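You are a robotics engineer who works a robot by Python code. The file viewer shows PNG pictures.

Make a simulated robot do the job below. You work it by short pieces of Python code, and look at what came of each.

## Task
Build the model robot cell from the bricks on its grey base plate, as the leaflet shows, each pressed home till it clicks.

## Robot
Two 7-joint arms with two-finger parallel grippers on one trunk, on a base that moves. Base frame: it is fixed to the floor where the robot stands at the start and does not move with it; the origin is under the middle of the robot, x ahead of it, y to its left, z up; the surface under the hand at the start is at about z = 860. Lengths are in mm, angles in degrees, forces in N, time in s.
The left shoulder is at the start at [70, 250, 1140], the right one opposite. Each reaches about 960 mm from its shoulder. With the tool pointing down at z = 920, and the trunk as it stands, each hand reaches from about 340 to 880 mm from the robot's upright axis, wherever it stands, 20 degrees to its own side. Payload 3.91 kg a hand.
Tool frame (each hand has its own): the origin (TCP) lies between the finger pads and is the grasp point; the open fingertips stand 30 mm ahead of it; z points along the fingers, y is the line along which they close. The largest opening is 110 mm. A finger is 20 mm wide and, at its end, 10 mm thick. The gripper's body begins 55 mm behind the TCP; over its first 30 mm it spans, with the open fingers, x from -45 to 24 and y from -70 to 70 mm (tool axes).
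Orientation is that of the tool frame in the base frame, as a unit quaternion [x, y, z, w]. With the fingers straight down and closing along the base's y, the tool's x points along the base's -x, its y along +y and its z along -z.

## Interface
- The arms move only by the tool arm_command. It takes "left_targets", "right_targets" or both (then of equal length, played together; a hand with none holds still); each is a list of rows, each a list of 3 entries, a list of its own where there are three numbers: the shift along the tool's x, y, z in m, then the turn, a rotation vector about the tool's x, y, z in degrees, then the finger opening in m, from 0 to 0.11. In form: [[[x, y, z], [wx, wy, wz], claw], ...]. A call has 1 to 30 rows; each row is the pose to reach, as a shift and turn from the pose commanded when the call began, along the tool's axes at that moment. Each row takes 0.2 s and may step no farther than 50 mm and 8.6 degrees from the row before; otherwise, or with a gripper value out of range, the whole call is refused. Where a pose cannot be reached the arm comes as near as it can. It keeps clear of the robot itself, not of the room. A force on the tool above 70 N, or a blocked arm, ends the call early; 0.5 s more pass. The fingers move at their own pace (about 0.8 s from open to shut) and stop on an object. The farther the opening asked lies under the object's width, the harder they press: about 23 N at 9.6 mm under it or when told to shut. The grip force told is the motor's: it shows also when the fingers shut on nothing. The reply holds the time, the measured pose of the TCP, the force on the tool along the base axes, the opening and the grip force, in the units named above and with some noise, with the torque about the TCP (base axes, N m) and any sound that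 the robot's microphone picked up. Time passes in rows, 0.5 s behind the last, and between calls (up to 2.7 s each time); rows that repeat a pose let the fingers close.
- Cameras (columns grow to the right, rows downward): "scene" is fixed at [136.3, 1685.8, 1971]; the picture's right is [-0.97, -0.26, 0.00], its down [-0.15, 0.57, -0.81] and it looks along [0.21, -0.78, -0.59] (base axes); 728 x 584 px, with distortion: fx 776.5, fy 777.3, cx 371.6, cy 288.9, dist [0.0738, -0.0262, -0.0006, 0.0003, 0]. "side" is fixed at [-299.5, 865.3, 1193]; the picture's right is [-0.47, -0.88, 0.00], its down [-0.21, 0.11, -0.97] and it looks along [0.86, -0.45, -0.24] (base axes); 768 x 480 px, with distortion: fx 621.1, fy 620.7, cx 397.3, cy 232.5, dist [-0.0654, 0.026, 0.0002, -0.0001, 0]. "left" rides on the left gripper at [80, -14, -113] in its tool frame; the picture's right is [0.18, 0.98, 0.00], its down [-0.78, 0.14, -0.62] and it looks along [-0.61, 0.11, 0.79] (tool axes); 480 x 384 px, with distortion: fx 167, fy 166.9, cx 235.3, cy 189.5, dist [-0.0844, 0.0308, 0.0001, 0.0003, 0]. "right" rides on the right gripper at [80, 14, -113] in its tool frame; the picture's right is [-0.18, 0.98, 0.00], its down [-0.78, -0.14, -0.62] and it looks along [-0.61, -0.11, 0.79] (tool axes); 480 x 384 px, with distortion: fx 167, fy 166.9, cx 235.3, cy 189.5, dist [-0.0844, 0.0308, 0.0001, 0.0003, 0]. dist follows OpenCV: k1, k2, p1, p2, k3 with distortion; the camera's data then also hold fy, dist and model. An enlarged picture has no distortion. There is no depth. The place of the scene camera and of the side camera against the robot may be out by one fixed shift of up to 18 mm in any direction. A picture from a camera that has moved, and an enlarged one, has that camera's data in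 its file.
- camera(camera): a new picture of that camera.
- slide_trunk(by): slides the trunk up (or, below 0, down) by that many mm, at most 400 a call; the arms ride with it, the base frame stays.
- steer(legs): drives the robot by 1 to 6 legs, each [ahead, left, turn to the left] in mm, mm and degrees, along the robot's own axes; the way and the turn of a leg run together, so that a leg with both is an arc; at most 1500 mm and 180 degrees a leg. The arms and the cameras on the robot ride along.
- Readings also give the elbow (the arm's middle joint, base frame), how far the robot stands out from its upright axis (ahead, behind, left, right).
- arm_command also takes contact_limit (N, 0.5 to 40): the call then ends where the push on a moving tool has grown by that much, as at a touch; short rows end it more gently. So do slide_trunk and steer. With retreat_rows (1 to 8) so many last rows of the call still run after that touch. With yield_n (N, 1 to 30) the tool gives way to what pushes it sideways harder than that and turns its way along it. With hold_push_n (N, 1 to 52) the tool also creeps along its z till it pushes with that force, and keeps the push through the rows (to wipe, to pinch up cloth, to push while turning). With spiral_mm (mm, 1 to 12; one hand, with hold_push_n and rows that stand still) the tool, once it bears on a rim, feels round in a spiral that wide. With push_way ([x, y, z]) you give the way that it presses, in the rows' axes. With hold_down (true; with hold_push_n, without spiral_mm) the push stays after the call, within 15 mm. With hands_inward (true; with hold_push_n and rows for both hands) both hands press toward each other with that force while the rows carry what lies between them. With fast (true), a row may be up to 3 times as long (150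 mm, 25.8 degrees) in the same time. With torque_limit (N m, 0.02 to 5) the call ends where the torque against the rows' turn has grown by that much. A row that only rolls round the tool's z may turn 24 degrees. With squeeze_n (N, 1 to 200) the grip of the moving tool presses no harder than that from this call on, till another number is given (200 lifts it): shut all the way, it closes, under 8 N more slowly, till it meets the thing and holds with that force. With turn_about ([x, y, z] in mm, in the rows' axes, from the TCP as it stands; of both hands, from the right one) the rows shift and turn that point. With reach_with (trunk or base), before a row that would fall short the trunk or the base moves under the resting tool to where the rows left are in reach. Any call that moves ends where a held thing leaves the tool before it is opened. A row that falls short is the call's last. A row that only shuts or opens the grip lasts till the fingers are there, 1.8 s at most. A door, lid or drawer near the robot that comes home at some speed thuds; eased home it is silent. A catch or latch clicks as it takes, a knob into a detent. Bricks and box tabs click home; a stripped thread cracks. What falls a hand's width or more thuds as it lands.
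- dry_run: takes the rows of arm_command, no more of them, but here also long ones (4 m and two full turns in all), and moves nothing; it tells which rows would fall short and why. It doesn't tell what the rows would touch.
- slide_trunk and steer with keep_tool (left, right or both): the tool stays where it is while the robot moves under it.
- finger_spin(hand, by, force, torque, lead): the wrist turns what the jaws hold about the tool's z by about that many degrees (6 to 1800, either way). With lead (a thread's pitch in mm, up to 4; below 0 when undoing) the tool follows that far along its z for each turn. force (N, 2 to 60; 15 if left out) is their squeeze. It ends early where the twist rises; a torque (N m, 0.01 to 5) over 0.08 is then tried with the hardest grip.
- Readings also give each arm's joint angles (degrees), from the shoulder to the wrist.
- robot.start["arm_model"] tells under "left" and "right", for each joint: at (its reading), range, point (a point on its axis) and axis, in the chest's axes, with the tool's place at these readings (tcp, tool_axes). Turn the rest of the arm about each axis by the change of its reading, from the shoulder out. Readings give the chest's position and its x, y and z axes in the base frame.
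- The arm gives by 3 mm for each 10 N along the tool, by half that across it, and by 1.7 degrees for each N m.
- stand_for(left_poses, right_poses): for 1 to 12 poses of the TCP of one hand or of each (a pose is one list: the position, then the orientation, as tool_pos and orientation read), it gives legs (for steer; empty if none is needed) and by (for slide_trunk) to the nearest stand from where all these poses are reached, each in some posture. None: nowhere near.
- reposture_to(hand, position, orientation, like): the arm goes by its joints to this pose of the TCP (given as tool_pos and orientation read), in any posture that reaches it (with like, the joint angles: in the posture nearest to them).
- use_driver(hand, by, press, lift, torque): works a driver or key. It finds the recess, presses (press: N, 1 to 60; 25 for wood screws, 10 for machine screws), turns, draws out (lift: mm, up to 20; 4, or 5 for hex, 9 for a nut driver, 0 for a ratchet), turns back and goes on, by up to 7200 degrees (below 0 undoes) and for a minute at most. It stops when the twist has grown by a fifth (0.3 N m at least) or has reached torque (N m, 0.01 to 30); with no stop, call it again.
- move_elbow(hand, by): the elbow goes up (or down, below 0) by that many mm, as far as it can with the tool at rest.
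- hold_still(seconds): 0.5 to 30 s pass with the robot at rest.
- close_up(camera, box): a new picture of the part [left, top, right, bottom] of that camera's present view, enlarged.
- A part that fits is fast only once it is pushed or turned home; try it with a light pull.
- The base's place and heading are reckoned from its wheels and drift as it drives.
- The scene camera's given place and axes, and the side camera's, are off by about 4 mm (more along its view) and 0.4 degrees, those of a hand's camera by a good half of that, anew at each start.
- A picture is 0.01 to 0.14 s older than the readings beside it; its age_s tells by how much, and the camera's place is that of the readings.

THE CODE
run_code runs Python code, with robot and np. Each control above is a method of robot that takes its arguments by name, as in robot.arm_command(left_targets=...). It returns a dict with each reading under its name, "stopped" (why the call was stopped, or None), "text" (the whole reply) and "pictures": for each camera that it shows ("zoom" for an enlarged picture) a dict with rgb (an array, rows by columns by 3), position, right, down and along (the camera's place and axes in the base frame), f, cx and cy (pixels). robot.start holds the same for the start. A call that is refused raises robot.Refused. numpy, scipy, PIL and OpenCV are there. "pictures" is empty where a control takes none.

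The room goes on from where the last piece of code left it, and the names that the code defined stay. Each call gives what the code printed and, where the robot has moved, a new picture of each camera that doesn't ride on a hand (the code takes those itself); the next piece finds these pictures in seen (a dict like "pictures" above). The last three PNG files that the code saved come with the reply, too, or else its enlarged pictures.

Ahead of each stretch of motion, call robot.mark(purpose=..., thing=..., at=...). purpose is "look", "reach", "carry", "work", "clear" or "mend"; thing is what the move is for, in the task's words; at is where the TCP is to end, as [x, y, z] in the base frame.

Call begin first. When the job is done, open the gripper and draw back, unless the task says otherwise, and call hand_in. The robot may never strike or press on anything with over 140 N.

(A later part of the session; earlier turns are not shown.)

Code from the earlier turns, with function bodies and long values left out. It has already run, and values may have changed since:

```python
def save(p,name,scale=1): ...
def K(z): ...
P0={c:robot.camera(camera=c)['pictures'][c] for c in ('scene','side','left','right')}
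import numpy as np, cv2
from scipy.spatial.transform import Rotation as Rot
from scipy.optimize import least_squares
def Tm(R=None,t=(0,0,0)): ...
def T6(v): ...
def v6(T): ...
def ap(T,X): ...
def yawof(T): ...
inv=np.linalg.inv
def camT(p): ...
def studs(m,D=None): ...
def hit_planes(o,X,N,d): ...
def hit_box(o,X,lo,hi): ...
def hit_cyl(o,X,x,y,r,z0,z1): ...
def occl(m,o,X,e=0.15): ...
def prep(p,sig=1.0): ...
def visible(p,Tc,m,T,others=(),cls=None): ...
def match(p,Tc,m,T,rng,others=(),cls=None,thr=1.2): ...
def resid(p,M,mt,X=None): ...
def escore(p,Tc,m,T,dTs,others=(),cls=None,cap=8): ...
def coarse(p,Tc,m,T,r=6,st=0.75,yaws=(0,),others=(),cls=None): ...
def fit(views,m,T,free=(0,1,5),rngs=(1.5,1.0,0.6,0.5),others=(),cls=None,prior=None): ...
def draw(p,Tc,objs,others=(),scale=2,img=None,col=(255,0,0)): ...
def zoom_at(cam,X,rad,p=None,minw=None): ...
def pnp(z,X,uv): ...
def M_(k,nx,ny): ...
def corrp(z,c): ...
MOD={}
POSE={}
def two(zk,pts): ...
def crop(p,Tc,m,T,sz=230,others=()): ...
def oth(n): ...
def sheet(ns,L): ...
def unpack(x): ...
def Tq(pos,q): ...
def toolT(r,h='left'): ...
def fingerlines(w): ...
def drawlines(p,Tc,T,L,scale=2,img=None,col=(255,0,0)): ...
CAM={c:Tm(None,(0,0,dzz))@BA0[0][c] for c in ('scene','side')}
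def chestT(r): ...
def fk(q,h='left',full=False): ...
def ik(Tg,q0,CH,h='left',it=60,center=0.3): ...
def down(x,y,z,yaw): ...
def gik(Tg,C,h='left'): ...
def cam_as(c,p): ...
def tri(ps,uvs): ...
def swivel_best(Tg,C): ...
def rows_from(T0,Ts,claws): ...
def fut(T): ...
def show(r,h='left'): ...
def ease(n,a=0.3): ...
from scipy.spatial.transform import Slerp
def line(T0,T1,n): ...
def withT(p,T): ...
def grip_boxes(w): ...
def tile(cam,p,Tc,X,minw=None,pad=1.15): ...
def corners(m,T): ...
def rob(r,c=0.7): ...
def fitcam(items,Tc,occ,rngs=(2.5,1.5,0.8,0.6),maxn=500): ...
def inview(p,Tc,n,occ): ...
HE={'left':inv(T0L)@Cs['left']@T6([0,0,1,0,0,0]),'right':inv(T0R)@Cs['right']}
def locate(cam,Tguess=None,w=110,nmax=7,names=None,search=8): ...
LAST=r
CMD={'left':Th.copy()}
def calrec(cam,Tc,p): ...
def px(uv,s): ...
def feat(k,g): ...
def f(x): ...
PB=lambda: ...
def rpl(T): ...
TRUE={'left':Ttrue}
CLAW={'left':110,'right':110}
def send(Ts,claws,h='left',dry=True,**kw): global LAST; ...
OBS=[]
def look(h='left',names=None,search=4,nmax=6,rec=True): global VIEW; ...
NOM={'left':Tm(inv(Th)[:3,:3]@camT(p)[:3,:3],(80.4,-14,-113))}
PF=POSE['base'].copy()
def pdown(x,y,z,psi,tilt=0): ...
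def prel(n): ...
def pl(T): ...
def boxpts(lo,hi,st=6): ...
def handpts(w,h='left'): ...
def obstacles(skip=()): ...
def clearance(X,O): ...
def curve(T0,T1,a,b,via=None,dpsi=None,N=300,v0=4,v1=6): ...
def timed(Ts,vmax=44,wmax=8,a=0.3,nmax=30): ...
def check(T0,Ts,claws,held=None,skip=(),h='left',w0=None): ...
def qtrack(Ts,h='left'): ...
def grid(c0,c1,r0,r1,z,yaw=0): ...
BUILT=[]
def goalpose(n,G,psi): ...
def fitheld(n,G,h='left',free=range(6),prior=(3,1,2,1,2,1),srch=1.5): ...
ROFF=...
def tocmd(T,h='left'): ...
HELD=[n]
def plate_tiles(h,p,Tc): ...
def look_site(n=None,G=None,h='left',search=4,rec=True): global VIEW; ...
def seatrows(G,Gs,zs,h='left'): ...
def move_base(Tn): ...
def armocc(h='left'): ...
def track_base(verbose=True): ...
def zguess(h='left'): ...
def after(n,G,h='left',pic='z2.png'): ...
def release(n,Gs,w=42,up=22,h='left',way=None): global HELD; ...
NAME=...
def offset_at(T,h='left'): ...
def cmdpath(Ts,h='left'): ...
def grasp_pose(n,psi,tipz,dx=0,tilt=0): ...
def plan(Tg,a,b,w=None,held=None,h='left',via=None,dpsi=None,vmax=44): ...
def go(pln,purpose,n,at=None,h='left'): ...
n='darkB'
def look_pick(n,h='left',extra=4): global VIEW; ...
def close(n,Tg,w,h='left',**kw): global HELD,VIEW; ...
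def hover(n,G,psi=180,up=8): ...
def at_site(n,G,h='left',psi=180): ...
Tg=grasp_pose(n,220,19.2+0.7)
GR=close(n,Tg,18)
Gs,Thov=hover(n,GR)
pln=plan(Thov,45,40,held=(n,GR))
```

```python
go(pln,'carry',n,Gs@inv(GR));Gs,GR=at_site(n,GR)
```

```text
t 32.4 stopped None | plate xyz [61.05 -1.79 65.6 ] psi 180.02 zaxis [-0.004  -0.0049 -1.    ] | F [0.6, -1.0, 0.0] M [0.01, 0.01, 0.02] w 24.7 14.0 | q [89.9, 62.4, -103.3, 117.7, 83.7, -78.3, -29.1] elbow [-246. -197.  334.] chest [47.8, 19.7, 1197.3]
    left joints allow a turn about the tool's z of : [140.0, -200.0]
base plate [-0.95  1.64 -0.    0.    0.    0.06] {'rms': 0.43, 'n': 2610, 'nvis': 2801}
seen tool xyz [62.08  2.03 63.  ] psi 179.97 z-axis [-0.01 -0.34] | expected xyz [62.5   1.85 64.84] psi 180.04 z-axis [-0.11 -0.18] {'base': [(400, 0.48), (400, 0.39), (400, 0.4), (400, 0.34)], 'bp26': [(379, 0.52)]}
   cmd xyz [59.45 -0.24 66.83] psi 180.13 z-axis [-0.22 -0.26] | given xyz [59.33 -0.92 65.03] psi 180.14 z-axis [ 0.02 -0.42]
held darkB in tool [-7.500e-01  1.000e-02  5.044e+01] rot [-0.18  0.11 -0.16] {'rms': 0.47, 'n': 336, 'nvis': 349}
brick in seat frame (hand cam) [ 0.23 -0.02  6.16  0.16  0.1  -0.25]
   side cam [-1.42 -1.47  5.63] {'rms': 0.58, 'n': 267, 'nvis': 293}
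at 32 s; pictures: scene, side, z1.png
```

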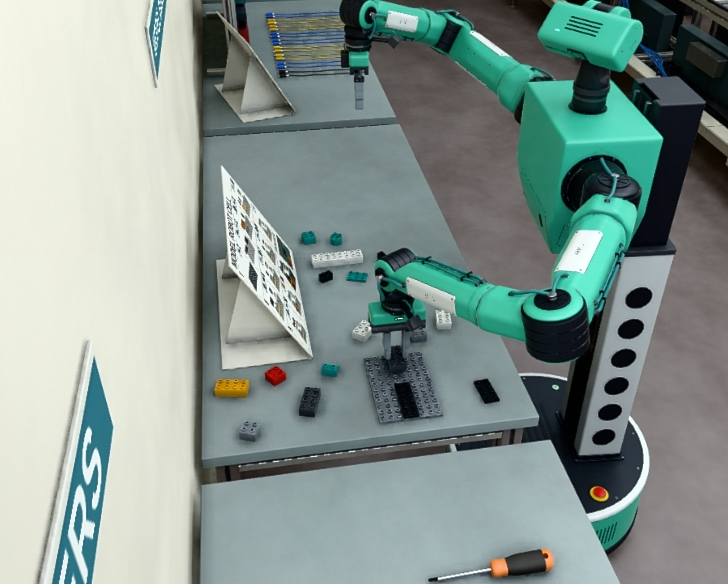

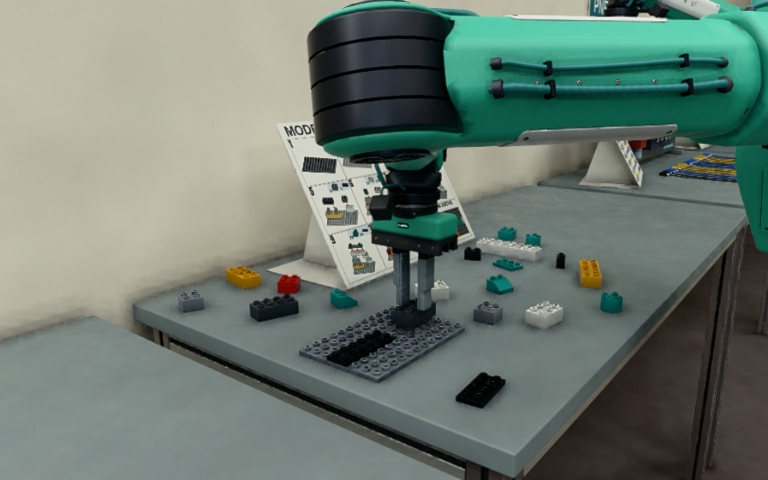

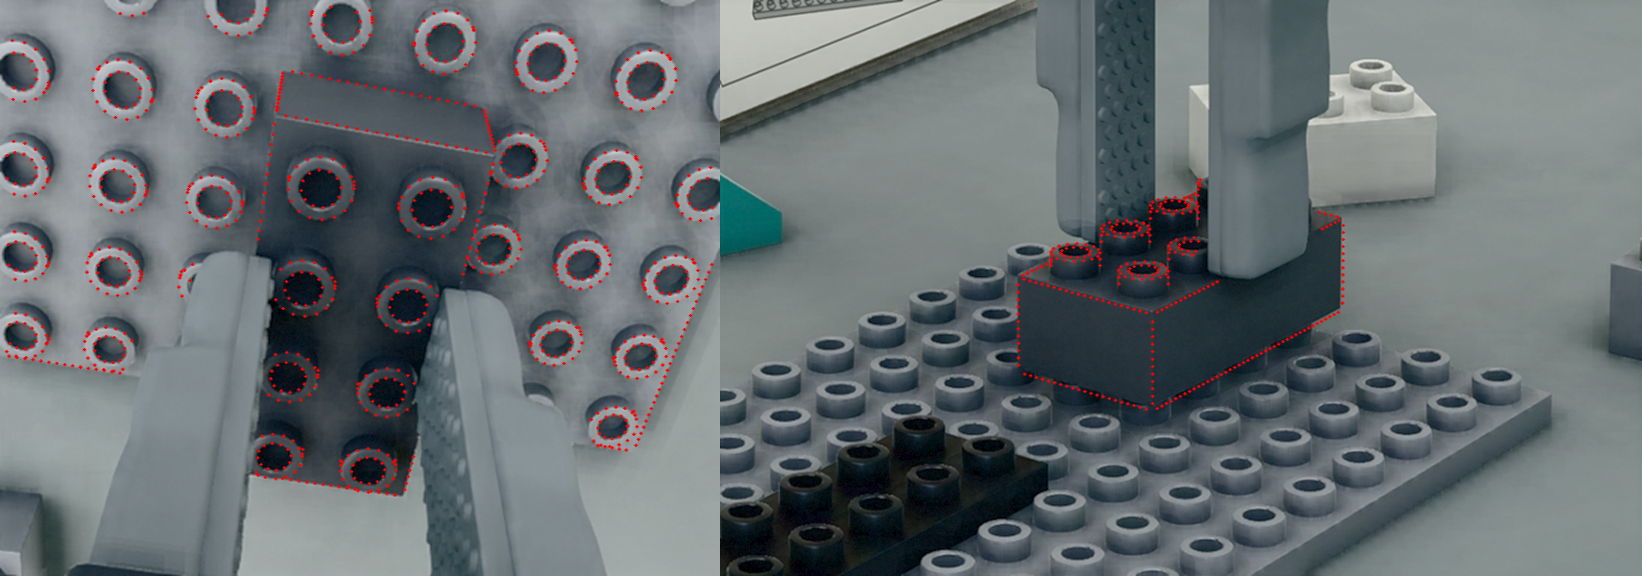

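```python
SLANT=np.array([-0.06,-0.04,0])
def press(n,G,Gs,limit,h='left',slant=1.0,step=3.5):
    z0=(TRUE[h]@G)[2,3]-Gs[2,3];depth=3-(limit*0.47+9)
    zs=[max(z0-1.2,5.6),5.2,4.1,2.8,0.6]+list(np.arange(0.6-step,depth-step,-step))
    Ts=seatrows(G,Gs,zs,h);Ts=[Tm(None,PF[:3,:3]@SLANT*slant*max(0,3-z))@T for T,z in zip(Ts,zs)]
    C0,T0=Ts[3].copy(),None;d=TRUE[h][:3,3]-CMD[h][:3,3]
    robot.mark(purpose='work',thing=NAME[n],at=(Gs@inv(G))[:3,3].round().tolist())
    r=send(Ts,[CLAW[h]]*len(Ts),h,dry=False,contact_limit=limit)
    if r['stopped']:
        CMD[h]=Tm(None,(0,0,-2.8))@C0;TRUE[h]=Tm(TRUE[h][:3,:3],CMD[h][:3,3]+d)
    return r
def after(n,G,h='left',psi=180):
    best=None
    POSE[n]=TRUE[h]@G;track_base();Gs=goalpose(n,G,psi)
    zs=tile('side',P0['side'],CAM['side'],corners(MOD[n],Gs),pad=1.5);occ=oth(n)+armocc(h)
    dzs=np.arange(-1,6.1,0.2);sc=escore(zs,CAM['side'],MOD[n],Tm(None,(0,0,1.5))@Gs,[Tm(None,(0,0,d))@Gs for d in dzs],occ);dz=dzs[sc.argmax()]
    T,info=fit([(zs,CAM['side'])],MOD[n],Tm(None,(0,0,dz))@Gs,free=(2,3,4),prior=(1,1,1,1,1,1),others=occ,rngs=(0.8,0.6))
    print('brick in seat frame (side cam)',v6(inv(Gs)@T).round(2),info)
    d=TRUE[h][:3,3]-CMD[h][:3,3];TRUE[h]=Tm(None,(0,0,dz-0.6))@TRUE[h]
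    look_site(n,G,h,rec=False);CMD[h][2,3]=TRUE[h][2,3]-d[2]
    print('tool over its seat place',(PF[:3,:3].T@(TRUE[h][:3,3]-(Gs@inv(G))[:3,3])).round(2))
    save(draw(zs,CAM['side'],[(MOD[n],Gs)],occ,scale=1.4),'z2.png')
    return Gs
r=press(n,GR,Gs,36);Gs=after(n,GR)
```

```text
t 35.2 stopped stopped in row 12 (left hand): the force on the tool changed by as much as was asked; the commanded pose now lies on the row's line, as far along as the tool got | plate xyz [60.42  0.18 57.3 ] psi 180.19 zaxis [-0.0022  0.0034 -1.    ] | F [0.5, 1.4, 3.4] M [-0.03, 0.02, 0.01] w 25.1 13.9 | q [88.5, 62.2, -102.9, 117.4, 82.4, -77.8, -28.9] elbow [-246. -196.  333.] chest [47.7, 19.7, 1197.1]
    left joints allow a turn about the tool's z of : [140.0, -200.0]
    heard : click
    stopped in row 12 (left hand) : the force on the tool changed by as much as was asked; the commanded pose now lies on the row's line, as far along as the tool got
base plate [-0.94  3.67 -0.    0.    0.   -0.02] {'rms': 0.42, 'n': 2593, 'nvis': 2775}
brick in seat frame (side cam) [ 0.    0.    0.23 -0.12  0.2   0.  ] {'rms': 0.61, 'n': 233, 'nvis': 266}
seen tool xyz [62.8   3.79 55.83] psi 180.01 z-axis [-0.04  0.11] | expected xyz [62.3   2.   56.44] psi 180.22 z-axis [-0.01 -0.34] {'base': [(400, 0.42), (400, 0.35), (400, 0.39), (400, 0.34)], 'bp26': [(368, 0.53)]}
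   cmd xyz [59.67 -0.27 60.67] psi 180.37 z-axis [-0.21 -0.26] | given xyz [61.15 -0.41 58.28] psi 180.12 z-axis [-0.01 -0.03]
tool over its seat place [ 0.39 -0.01 -1.01]
at 35 s; pictures: scene, side, z2.png
```

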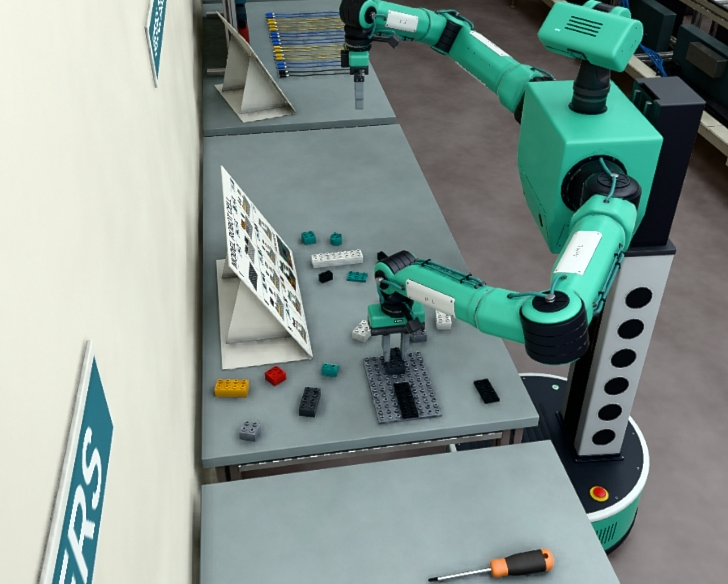

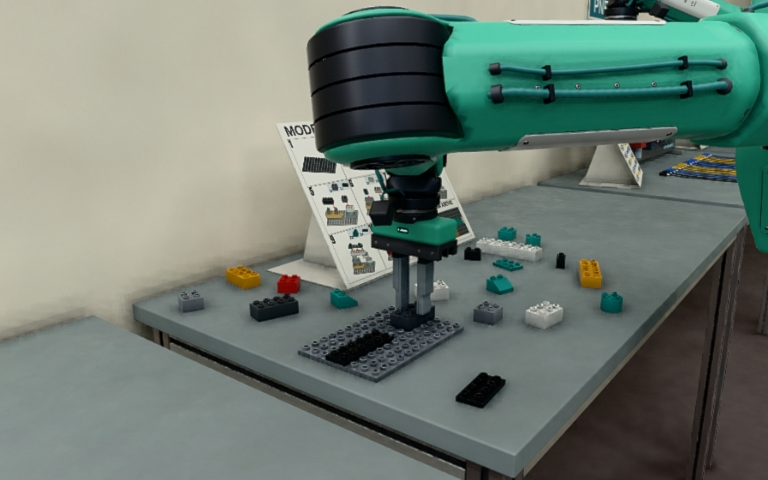

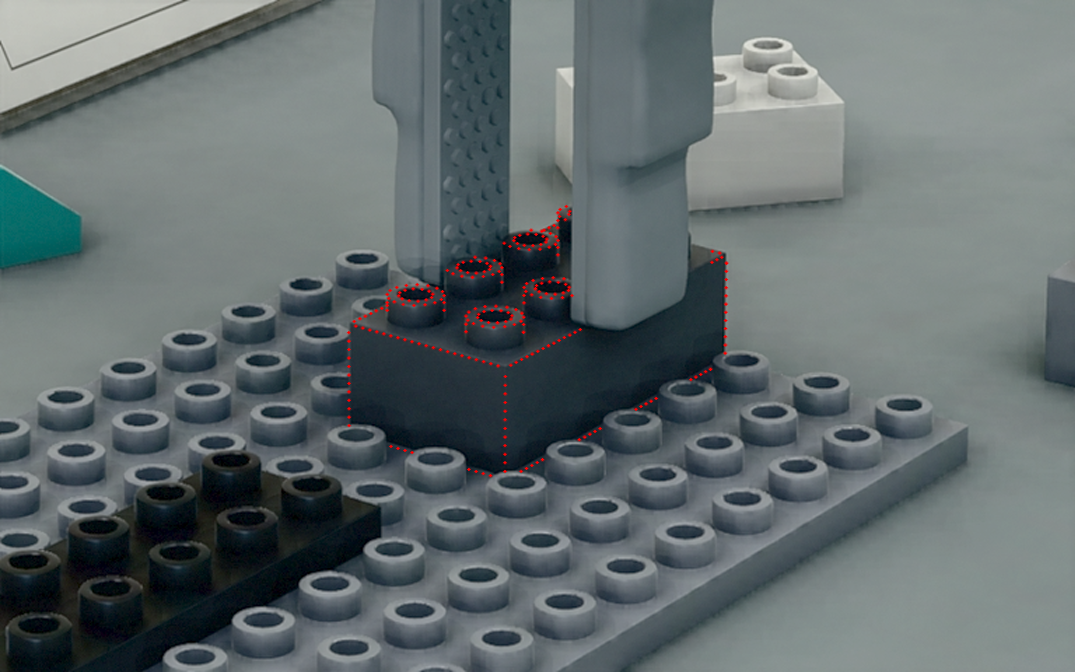

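```python
def release(n,Gs,w=42,up=20,h='left',way=None):
    global HELD
    POSE[n]=Gs.copy();HELD=[]
    if n not in BUILT: BUILT.append(n)
    way=np.array([0,0,1.]) if way is None else way
    Ts=[Tm(None,way*u)@CMD[h] for u in [0,0.12*up,0.5*up,0.88*up,up]]
    robot.mark(purpose='clear',thing=NAME[n],at=(TRUE[h][:3,3]+way*up).round().tolist())
    r=send(Ts,[w]*5,h,dry=False)
    o=[q for q in OBS if q['h']==h][-1];off=o['true'][:3,3]-o['cmd'][:3,3]
    TRUE[h]=Tm(TRUE[h][:3,:3],CMD[h][:3,3]+off)
    zguess(h);track_base();look_site(None,None,h,rec=False)
    print('offset now',(PF[:3,:3].T@(TRUE[h][:3,3]-CMD[h][:3,3])).round(2),'at hover',(PF[:3,:3].T@off).round(2))
    d=TRUE[h][:3,3]-CMD[h][:3,3]-off;CMD[h][2,3]+=d[2]
    if np.linalg.norm(d[:2])>1.0: CMD[h][:2,3]+=d[:2]
    zs=tile('side',P0['side'],CAM['side'],np.vstack([corners(MOD[k],POSE[k]) for k in BUILT]),pad=1.15)
    T,info=fit([(zs,CAM['side'])],MOD[n],POSE[n],free=(2,3,4),prior=(1,1,1,1,1,1),others=oth(n)+armocc(h),rngs=(1.2,0.8,0.6))
    print(n,'let go, in seat frame',v6(inv(POSE[n])@T).round(2),info)
    save(draw(zs,CAM['side'],[(MOD[n],POSE[n])],oth(n)+armocc(h),scale=1.4),'z2.png')
release(n,Gs)
n='yel26';Tg=grasp_pose(n,204,19.2+1.0);pln=plan(Tg,25,50,w=42)
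```

```text
t 37.3 stopped None | plate xyz [61.17 -5.09 75.4 ] psi 180.27 zaxis [-2.8e-03  6.0e-04 -1.0e+00] | F [0.3, -0.1, 0.6] M [-0.02, -0.02, -0.02] w 42.1 0.0 | q [89.9, 62.7, -101.6, 118.4, 84.1, -79.8, -28.9] elbow [-246. -203.  337.] chest [47.7, 19.8, 1197.5]
    left joints allow a turn about the tool's z of : [140.0, -200.0]
base plate [-0.86  3.12 -0.    0.    0.   -0.02] {'rms': 0.42, 'n': 2599, 'nvis': 2749}
seen tool xyz [62.78  1.46 74.28] psi 180.02 z-axis [-0.09  0.05] | expected xyz [62.3   2.   74.08] psi 180.01 z-axis [-0.04  0.11] {'base': [(400, 0.47), (400, 0.38), (400, 0.38), (400, 0.33)], 'bp26': [(395, 0.52)], 'darkB': [(400, 0.53)]}
   cmd xyz [59.67 -0.27 77.91] psi 180.37 z-axis [-0.21 -0.26] | given xyz [59.68 -2.92 76.24] psi 180.20 z-axis [ 0.03 -0.05]
offset now [ 3.12  1.73 -3.64] at hover [ 2.63  2.27 -3.84]
darkB let go, in seat frame [-0.    0.    0.25 -0.22  0.01 -0.  ] {'rms': 0.55, 'n': 344, 'nvis': 377}
13 rows to xyz [ 421.48 -117.72   50.2 ] psi 203.63 z-axis [0. 0.]
clear: 19 darkB, 30 darkB, 37 darkB, 45 greyB, 46 greyB, 49 slopeB, 46 slopeB, 46 slopeB, 46 yel26, 43 yel26, 29 yel26, 7 yel26, 5 yel26
ik: worst err 0.0, least margin 21 at row 5, end q [  85.   10. -101.  112.   81.  -81.   41.]
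every row is in reach
at 37 s; pictures: scene, side, z2.png
```

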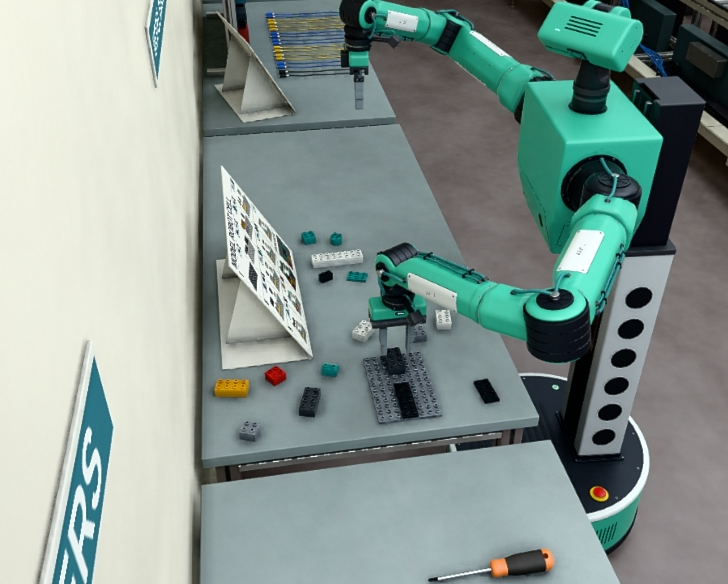

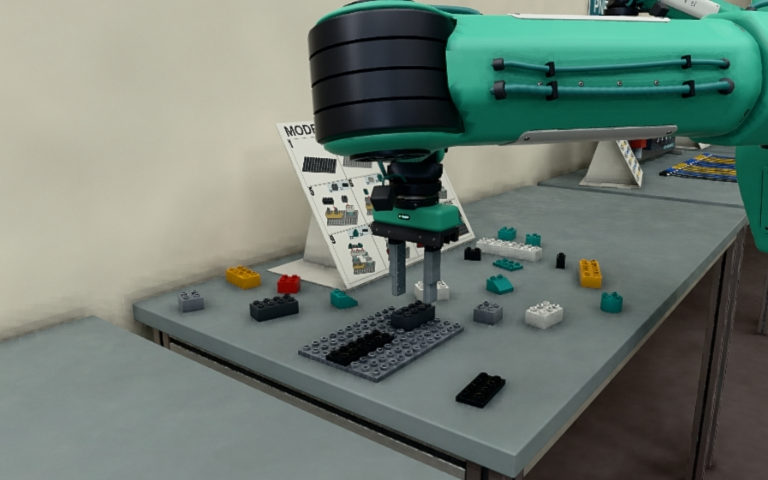

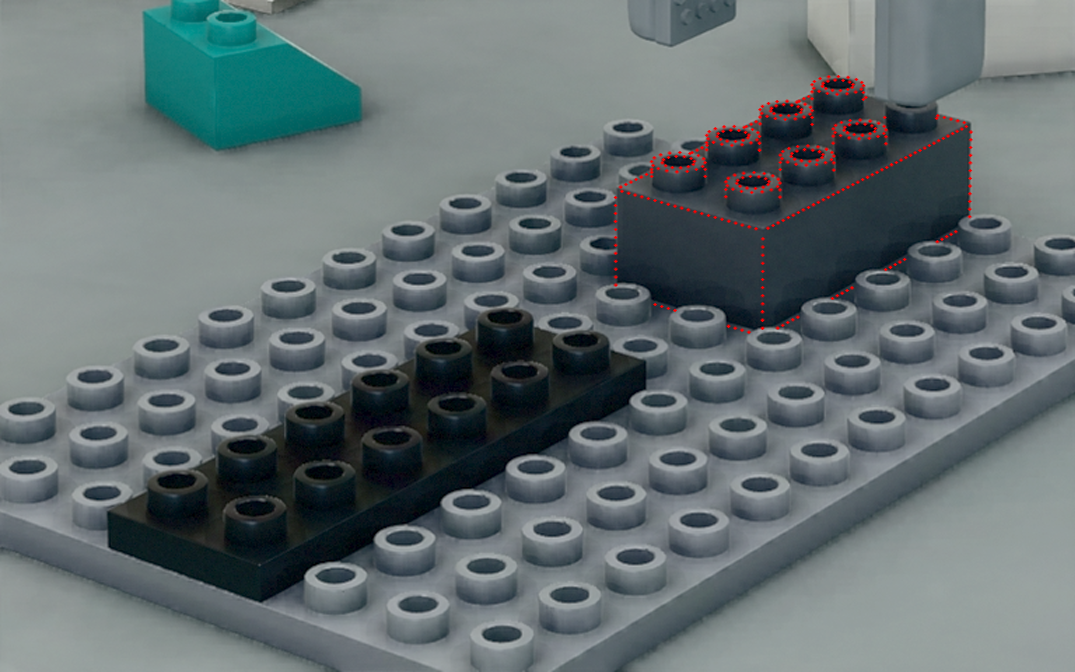

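```python
Tg=grasp_pose(n,204,19.2+1.5);pln=plan(Tg,22,48,w=42);go(pln,'reach',n);look_pick(n)
```

```text
13 rows to xyz [ 421.48 -117.72   50.7 ] psi 203.63 z-axis [0. 0.]
clear: 19 darkB, 28 darkB, 35 darkB, 43 greyB, 43 greyB, 47 slopeB, 44 slopeB, 44 slopeB, 44 yel26, 42 yel26, 29 yel26, 8 yel26, 5 yel26
ik: worst err 0.0, least margin 21 at row 4, end q [  85.   10. -101.  112.   81.  -81.   41.]
every row is in reach
t 40.9 stopped None | plate xyz [ 418.89 -121.09   49.3 ] psi 203.73 zaxis [-0.0028  0.     -1.    ] | F [-0.8, 0.2, 0.1] M [0.04, 0.01, -0.04] w 42.1 0.0 | q [84.7, 10.2, -100.4, 112.2, 80.6, -81.7, 41.6] elbow [ 64. -32. 298.] chest [48.8, 18.0, 1197.1]
    left joints allow a turn about the tool's z of : [210.0, -130.0]
seen tool xyz [ 421.45 -118.43   47.73] psi 203.70 z-axis [-0.01  0.58] | expected xyz [ 421.48 -117.72   50.7 ] psi 203.63 z-axis [-0. -0.] {'yel26': [(300, 0.36)], 'slopeB': [(217, 0.68)]}
   cmd xyz [ 417.85 -118.75   52.12] psi 203.71 z-axis [-0.06 -0.11] | given xyz [ 417.03 -120.79   49.42] psi 203.67 z-axis [-0.07 -0.12]
held yel26 in tool [-0.14  0.15 47.73] rot [ 0.53 -0.22  0.04] {'rms': 0.36, 'n': 612, 'nvis': 628}
at 41 s; pictures: scene, side, z1.png
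```

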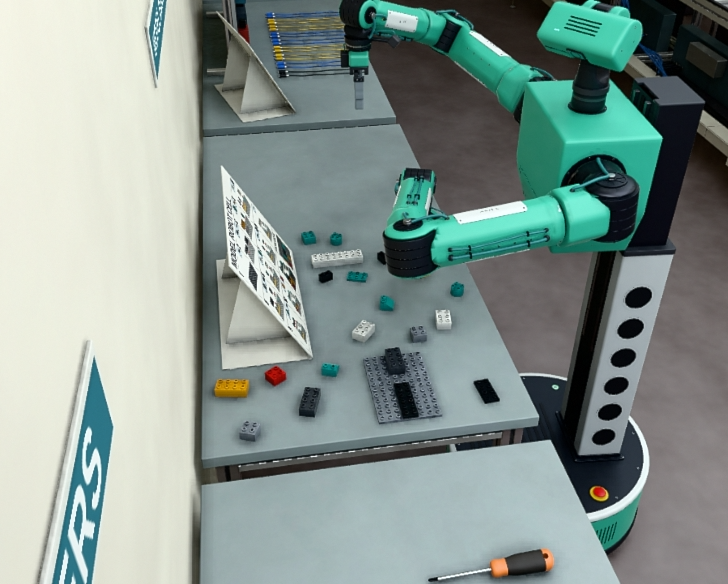

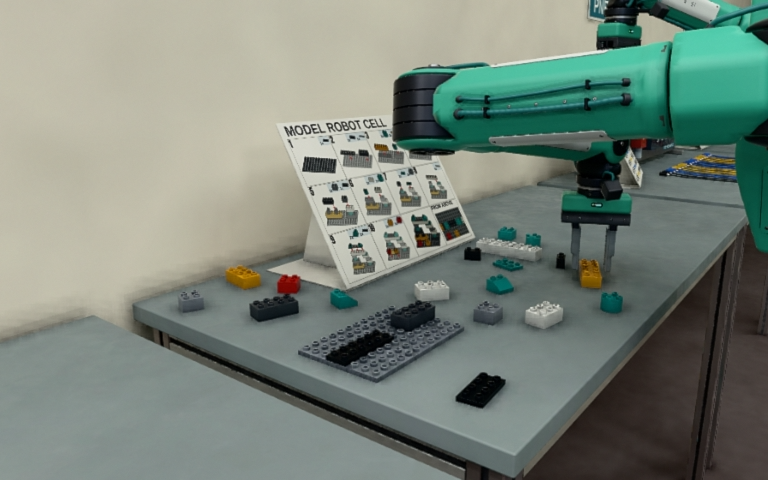

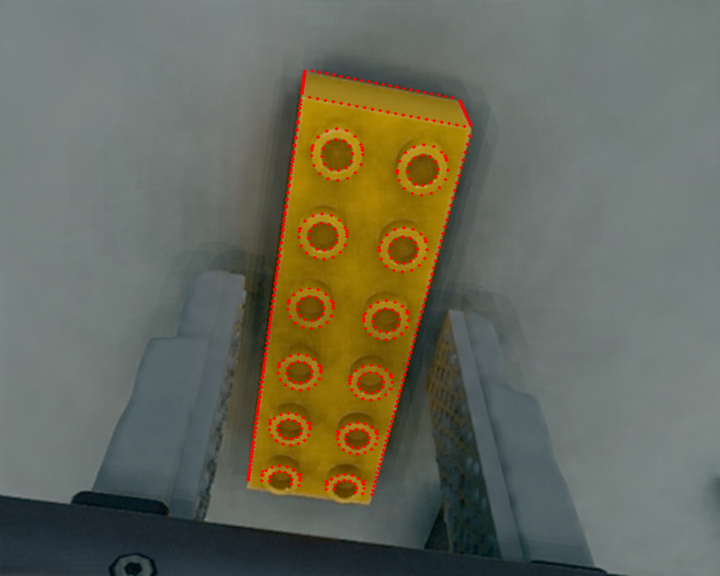

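```python
so=[o for o in OBS if np.linalg.norm(ap(inv(PF),o['true'][:3,3])[:2])<100]
RG={'left':Rot.from_matrix([o['given'][:3,:3].T@o['true'][:3,:3] for o in so]).mean().as_matrix()}
def fitcam(items,Tc,occ,rngs=(2.5,1.5,0.8,0.6),maxn=500,rot=True):
    for rg in rngs:
        ms=[]
        for p,n in items:
            mt=match(p,Tc,MOD[n],POSE[n],rg,oth(n)+occ)
            if mt is None or len(mt['X'])<10: continue
            if len(mt['X'])>maxn:
                k=np.linspace(0,len(mt['X'])-1,maxn).astype(int);mt={a:(b[k] if a!='nvis' else b) for a,b in mt.items()}
            ms.append((p,n,mt))
        full=lambda x: x if rot else np.r_[x,0,0,0]
        def f(x):
            Ci=inv(Tc@T6(full(x)));return rob(np.concatenate([resid(p,Ci@POSE[n],mt) for p,n,mt in ms]))
        s=least_squares(f,np.zeros(6 if rot else 3));Tc=Tc@T6(full(s.x))
    info={}
    for p,n,mt in ms: info.setdefault(n,[]).append((len(mt['X']),round(float(np.sqrt(np.mean(rob(resid(p,inv(Tc)@POSE[n],mt))**2))),2)))
    return Tc,info
def given_true(p,h):
    Gv=camT(p)@inv(NOM[h]);return Gv,Tm(Gv[:3,:3]@RG[h],TRUE[h][:3,3])
def look_pick(n,h='left',extra=3,rec=True,r=4,dzs=(-3,-2,-1,0,1,2,3),pic=True):
    global VIEW
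    p=robot.camera(camera=h)['pictures'][h];Gv,T=given_true(p,h);Tc=T@HE[h];w=LAST[h+'_grip_width'];occ=[(b,T) for b in grip_boxes(w+1.6)]
    names=[k for k in MOD if k!=n and k not in BUILT and inview(p,Tc,k,occ)>(0.3 if k=='base' else 0.85) and np.linalg.norm(POSE[k][:3,3]-Tc[:3,3])<300]
    names=[n]+sorted(names,key=lambda k:np.linalg.norm(POSE[k][:3,3]-Tc[:3,3]))[:extra]
    items=[(tile(h,p,Tc,corners(MOD[k],POSE[k]),pad=1.3),k) for k in names]
    best=(-1,None)
    for dz in dzs:
        g=np.arange(-r,r+.1,0.5);sh=[np.array([a,b,dz]) for a in g for b in g];sc=0
        for z,k in items:
            try: sc=sc+np.nan_to_num(escore(z,Tc,MOD[k],POSE[k],[Tm(None,d)@POSE[k] for d in sh],oth(k)+occ))
            except cv2.error: pass
        if sc.max()>best[0]: best=(sc.max(),sh[int(sc.argmax())])
    Tc=Tm(None,-best[1])@Tc
    for rngs in((1.2,0.8),(0.6,0.5)):
        occ=[(b,Tc@inv(HE[h])) for b in grip_boxes(w+1.6)];Tc,info=fitcam(items,Tc,occ,rngs=rngs,maxn=300,rot=False)
    T=Tc@inv(HE[h]);print('seen tool',pl(T),'| expected',pl(TRUE[h]),info)
    print('   cmd',pl(CMD[h]),'| given',pl(Gv))
    TRUE[h]=T;VIEW=(Tc,p,items)
    if rec: OBS.append(dict(h=h,cmd=CMD[h].copy(),true=T.copy(),given=Gv,r={k:v for k,v in LAST.items() if k!='pictures'}))
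    G,z,occ=fitheld(n,inv(T)@POSE[n],h,free=(0,1,5),prior=None,srch=1.0);POSE[n]=T@G
    if pic: save(draw(z,Tc,[(MOD[n],POSE[n])],occ,scale=1.3),'z1.png')
    return G
def close(n,Tg,w,h='left',first=None,**kw):
    global HELD
    e=(yawof(Tg)-yawof(TRUE[h])+180)%360-180;Rz=Rot.from_euler('z',e if abs(e)>0.6 else 0,degrees=True).as_matrix()
    C=Tm(Rz@CMD[h][:3,:3],CMD[h][:3,3]+Tg[:3,3]-TRUE[h][:3,3]);w0=CLAW[h]
    cl=[(w0+max(w,22))/2,w,w,w] if first is None else first+[w,w,w]
    r=send([C]*len(cl),cl,h,dry=False,**kw)
    G=look_pick(n,h,rec=False,r=1.5,dzs=(-1,0,1));HELD=[n];return G
def cmdpath(Ts,h='left'):
    d0=TRUE[h][:3,3]-CMD[h][:3,3];d1=offset_at(Ts[-1],h);n_=len(Ts)
    o=[q for q in OBS if q['h']==h][-1];d1[2]=o['true'][2,3]-o['cmd'][2,3]
    R0=CMD[h][:3,:3].T@TRUE[h][:3,:3];sl=Slerp([0,1],Rot.from_matrix([R0,ROFF[h]]))
    u=np.clip((np.arange(1,n_+1)/n_-0.15)/0.6,0,1)
    return [Tm(T[:3,:3]@sl(a).as_matrix().T,T[:3,3]-d0*(1-a)-d1*a) for T,a in zip(Ts,u)]
OBS.pop();look_pick(n)
Tg=grasp_pose(n,204,19.2+1.0);GR=close(n,Tg,18,first=[42,34])
assert 23<LAST['left_grip_width']<26.5
Gs,Thov=hover(n,GR,up=9);pln=plan(Thov,55,55,held=(n,GR))
```

```text
seen tool xyz [ 421.19 -118.39   48.38] psi 203.48 z-axis [-0.16 -0.05] | expected xyz [ 421.45 -118.43   47.73] psi 203.70 z-axis [-0.01  0.58] {'yel26': [(300, 0.43)], 'slopeB': [(219, 0.74)]}
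   cmd xyz [ 417.85 -118.75   52.12] psi 203.71 z-axis [-0.06 -0.11] | given xyz [ 417.03 -120.79   49.42] psi 203.67 z-axis [-0.07 -0.12]
held yel26 in tool [-0.65  0.37 48.38] rot [0.02 0.17 0.01] {'rms': 0.38, 'n': 615, 'nvis': 628}
t 42.7 stopped None | plate xyz [ 417.53 -120.45   51.9 ] psi 203.73 zaxis [-0.0057 -0.0028 -1.    ] | F [0.3, -1.2, 0.7] M [0.0, 0.01, -0.01] w 24.6 13.7 | q [84.8, 10.3, -100.2, 112.2, 81.0, -82.0, 41.5] elbow [ 65. -35. 301.] chest [48.8, 18.0, 1197.1]
    left_mean force : [0.03, -0.01, 0.57]
    right_mean force : [-0.01, 0.01, 0.07]
    left joints allow a turn about the tool's z of : [210.0, -130.0]
seen tool xyz [ 420.79 -117.97   50.61] psi 203.60 z-axis [-0.17  0.01] | expected xyz [ 421.49 -117.83   50.2 ] psi 203.48 z-axis [-0.16 -0.05] {'yel26': [(300, 0.4)], 'slopeB': [(221, 0.7)]}
   cmd xyz [ 418.15 -118.2    53.95] psi 203.71 z-axis [-0.06 -0.11] | given xyz [ 416.27 -117.9    52.66] psi 203.79 z-axis [-0.08 -0.06]
held yel26 in tool [-0.86 -0.18 50.61] rot [0.08 0.15 0.13] {'rms': 0.4, 'n': 491, 'nvis': 506}
17 rows to xyz [-49.58   3.25  72.41] psi 179.84 z-axis [-0.15  0.08]
clear: 4 table, 17 table, 26 b12B, 43 b12B, 57 roundB, 46 slopeB, 40 slopeB, 41 slopeB, 42 greyB, 43 darkB, 40 darkB, 41 darkB, 42 darkB, 40 darkB, 30 bp26, 12 bp26, 4 bp26
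ik: worst err 0.0, least margin 17 at row 8, end q [  89.   76. -101.  114.   85.  -80.  -47.]
every row is in reach
at 43 s; pictures: scene, side, z1.png
```

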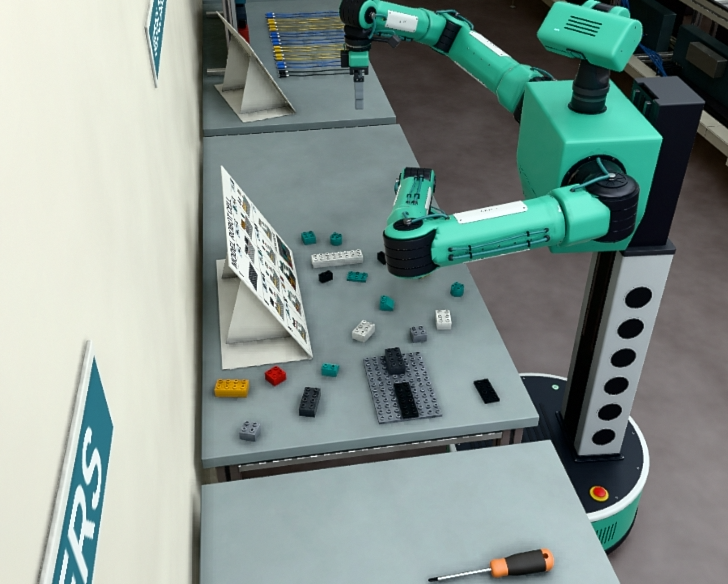

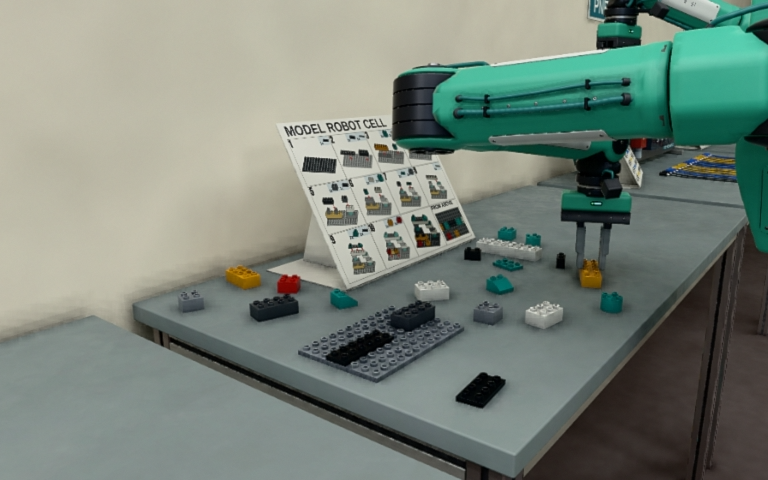

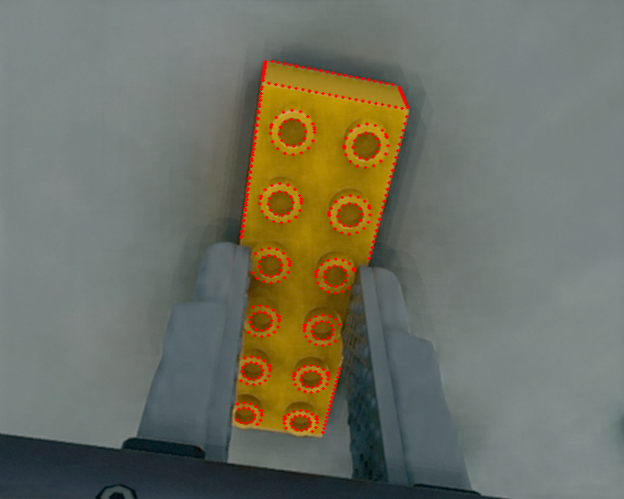

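```python
go(pln,'carry',n,Gs@inv(GR));Gs,GR=at_site(n,GR)
```

```text
t 47.2 stopped None | plate xyz [-50.77  -2.48  74.4 ] psi 179.86 zaxis [-0.004  -0.0049 -1.    ] | F [-0.2, -0.1, -0.2] M [-0.05, -0.02, 0.02] w 24.6 14.4 | q [89.1, 75.5, -100.6, 114.5, 84.8, -79.8, -46.1] elbow [-291. -278.  331.] chest [47.4, 19.4, 1198.3]
    left joints allow a turn about the tool's z of : [120.0, -210.0]
base plate [-0.83  3.07 -0.    0.    0.   -0.03] {'rms': 0.44, 'n': 1833, 'nvis': 1952}
seen tool xyz [-49.28   3.36  72.23] psi 179.62 z-axis [-0.13 -0.16] | expected xyz [-49.58   3.25  72.41] psi 179.84 z-axis [-0.15  0.08] {'base': [(400, 0.44), (400, 0.41), (145, 0.43), (56, 0.4)], 'bp26': [(53, 0.79)]}
   cmd xyz [-52.24   0.74  76.16] psi 179.93 z-axis [-0.25  0.01] | given xyz [-53.58  -1.21  74.84] psi 179.75 z-axis [-0.13 -0.31]
held yel26 in tool [-0.86 -0.16 50.61] rot [0.08 0.15 0.13] {'rms': 0.37, 'n': 464, 'nvis': 480}
brick in seat frame (hand cam) [-0.29  0.05  8.82  0.24  0.02 -0.22]
   side cam [-0.95 -0.94  8.62] {'rms': 0.58, 'n': 414, 'nvis': 430}
at 47 s; pictures: scene, side, z1.png
```

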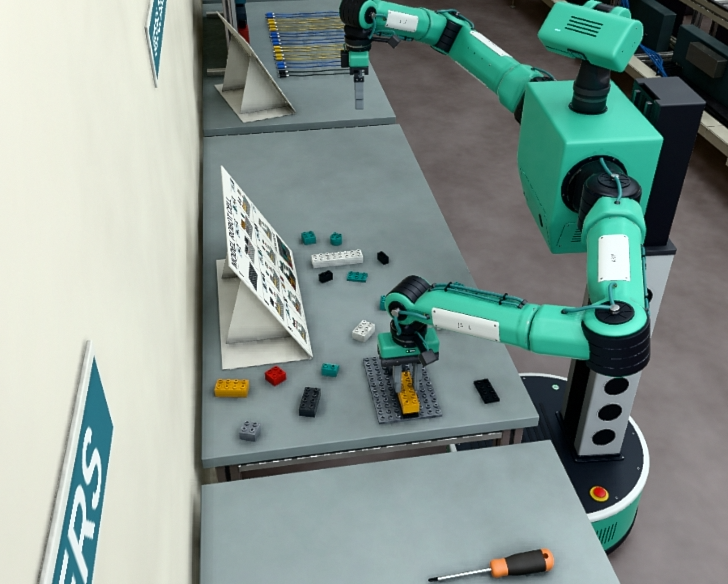

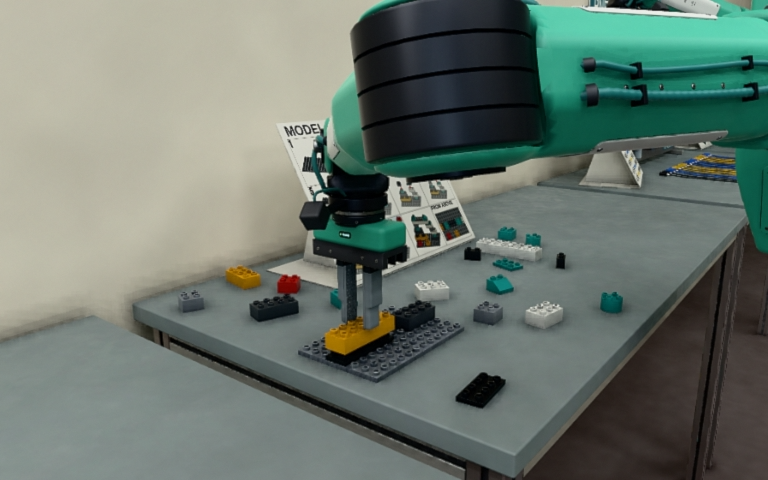

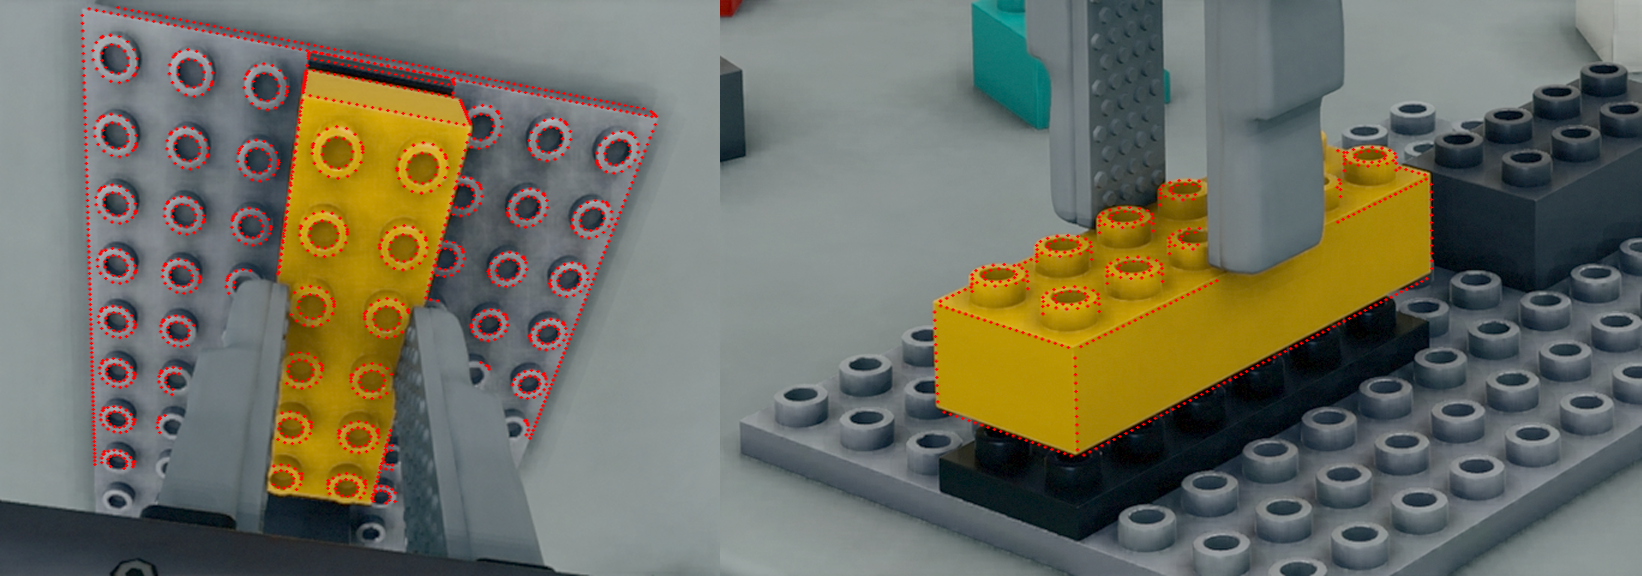

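```python
r=press(n,GR,Gs,40,step=4.5);Gs=after(n,GR)
```

```text
t 49.9 stopped stopped in row 11 (left hand): the force on the tool changed by as much as was asked; the commanded pose now lies on the row's line, as far along as the tool got | plate xyz [-52.65  -1.69  63.2 ] psi 179.87 zaxis [-0.0055  0.0012 -1.    ] | F [2.1, 0.8, 5.9] M [0.0, 0.0, 0.01] w 25.1 14.5 | q [87.3, 75.3, -100.1, 114.0, 83.9, -78.7, -46.0] elbow [-290. -278.  331.] chest [47.5, 19.2, 1197.9]
    left joints allow a turn about the tool's z of : [120.0, -210.0]
    heard : click
    stopped in row 11 (left hand) : the force on the tool changed by as much as was asked; the commanded pose now lies on the row's line, as far along as the tool got
base plate [-1.12  4.07 -0.    0.    0.   -0.22] {'rms': 0.44, 'n': 1889, 'nvis': 2038}
brick in seat frame (side cam) [-0.    0.    0.11  0.21  0.12 -0.  ] {'rms': 0.59, 'n': 418, 'nvis': 432}
seen tool xyz [-49.64   4.54  62.14] psi 179.68 z-axis [-0.11 -0.03] | expected xyz [-49.59   3.4   62.81] psi 179.84 z-axis [-0.13 -0.16] {'base': [(400, 0.45), (400, 0.43), (107, 0.42), (39, 0.4)], 'bp26': [(110, 0.56)]}
   cmd xyz [-52.55   0.78  67.34] psi 180.14 z-axis [-0.25  0.01] | given xyz [-53.39  -0.2   64.05] psi 179.82 z-axis [-0.02 -0.08]
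tool over its seat place [ 0.21  0.2  -1.28]
at 50 s; pictures: scene, side, z2.png
```

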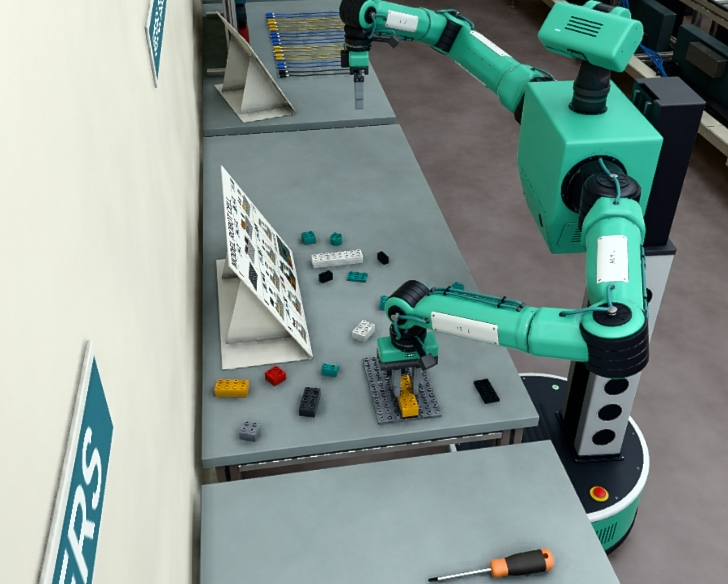

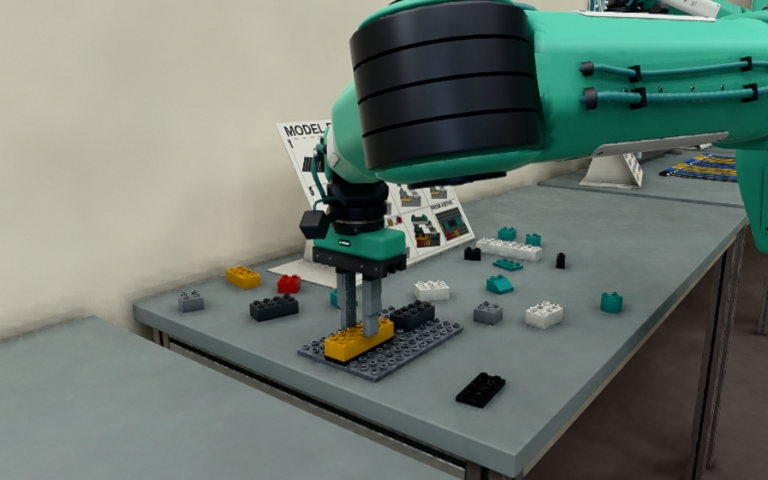

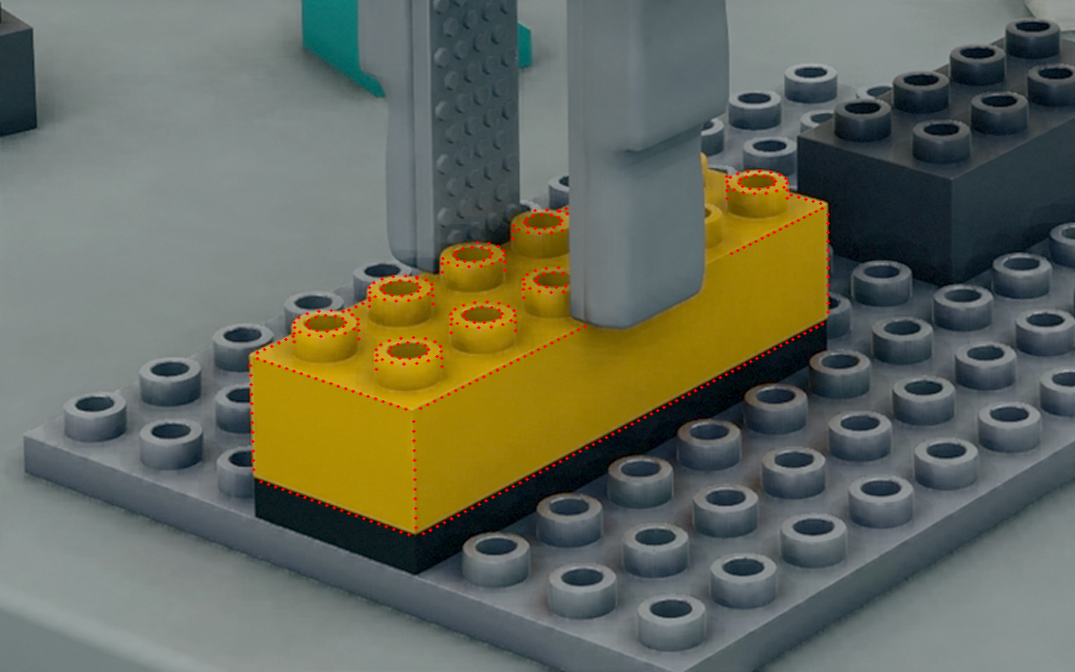

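```python
release(n,Gs)
n='roundB';Tg=grasp_pose(n,200,8);pln=plan(Tg,22,58,w=44)
```

```text
t 52.1 stopped None | plate xyz [-52.08  -4.41  82.3 ] psi 180.06 zaxis [-4.4e-03 -5.0e-04 -1.0e+00] | F [0.1, -0.1, 0.4] M [-0.01, 0.0, -0.03] w 42.0 0.0 | q [88.4, 76.0, -98.7, 114.8, 85.1, -81.0, -46.2] elbow [-289. -284.  333.] chest [47.4, 19.5, 1198.3]
    left joints allow a turn about the tool's z of : [120.0, -210.0]
base plate [-1.44  3.75 -0.    0.    0.   -0.2 ] {'rms': 0.43, 'n': 1937, 'nvis': 2069}
seen tool xyz [-50.43   2.78  79.54] psi 179.71 z-axis [-0.06 -0.07] | expected xyz [-49.59   3.4   80.66] psi 179.68 z-axis [-0.11 -0.03] {'base': [(400, 0.45), (400, 0.41), (188, 0.38), (227, 0.33)], 'bp26': [(179, 0.42)], 'yel26': [(400, 0.37)]}
   cmd xyz [-52.55   0.78  84.59] psi 180.14 z-axis [-0.25  0.01] | given xyz [-53.66  -2.02  82.55] psi 179.77 z-axis [-0.01 -0.15]
offset now [ 2.11  2.   -5.05] at hover [ 2.96  2.62 -3.93]
yel26 let go, in seat frame [-0.    0.    0.15  0.17  0.14 -0.  ] {'rms': 0.53, 'n': 492, 'nvis': 506}
14 rows to xyz [ 297.59 -197.13   38.  ] psi 221.88 z-axis [0. 0.]
clear: 18 yel26, 27 yel26, 33 yel26, 34 yel26, 40 darkB, 48 darkB, 45 greyB, 44 whiteB, 44 whiteB, 42 whiteB, 37 roundB, 15 roundB, 6 roundB, 6 roundB
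ik: worst err 0.0, least margin 5 at row 9, end q [  80.   26. -103.  135.   72.  -84.   68.]
every row is in reach
at 52 s; pictures: scene, side, z2.png
```

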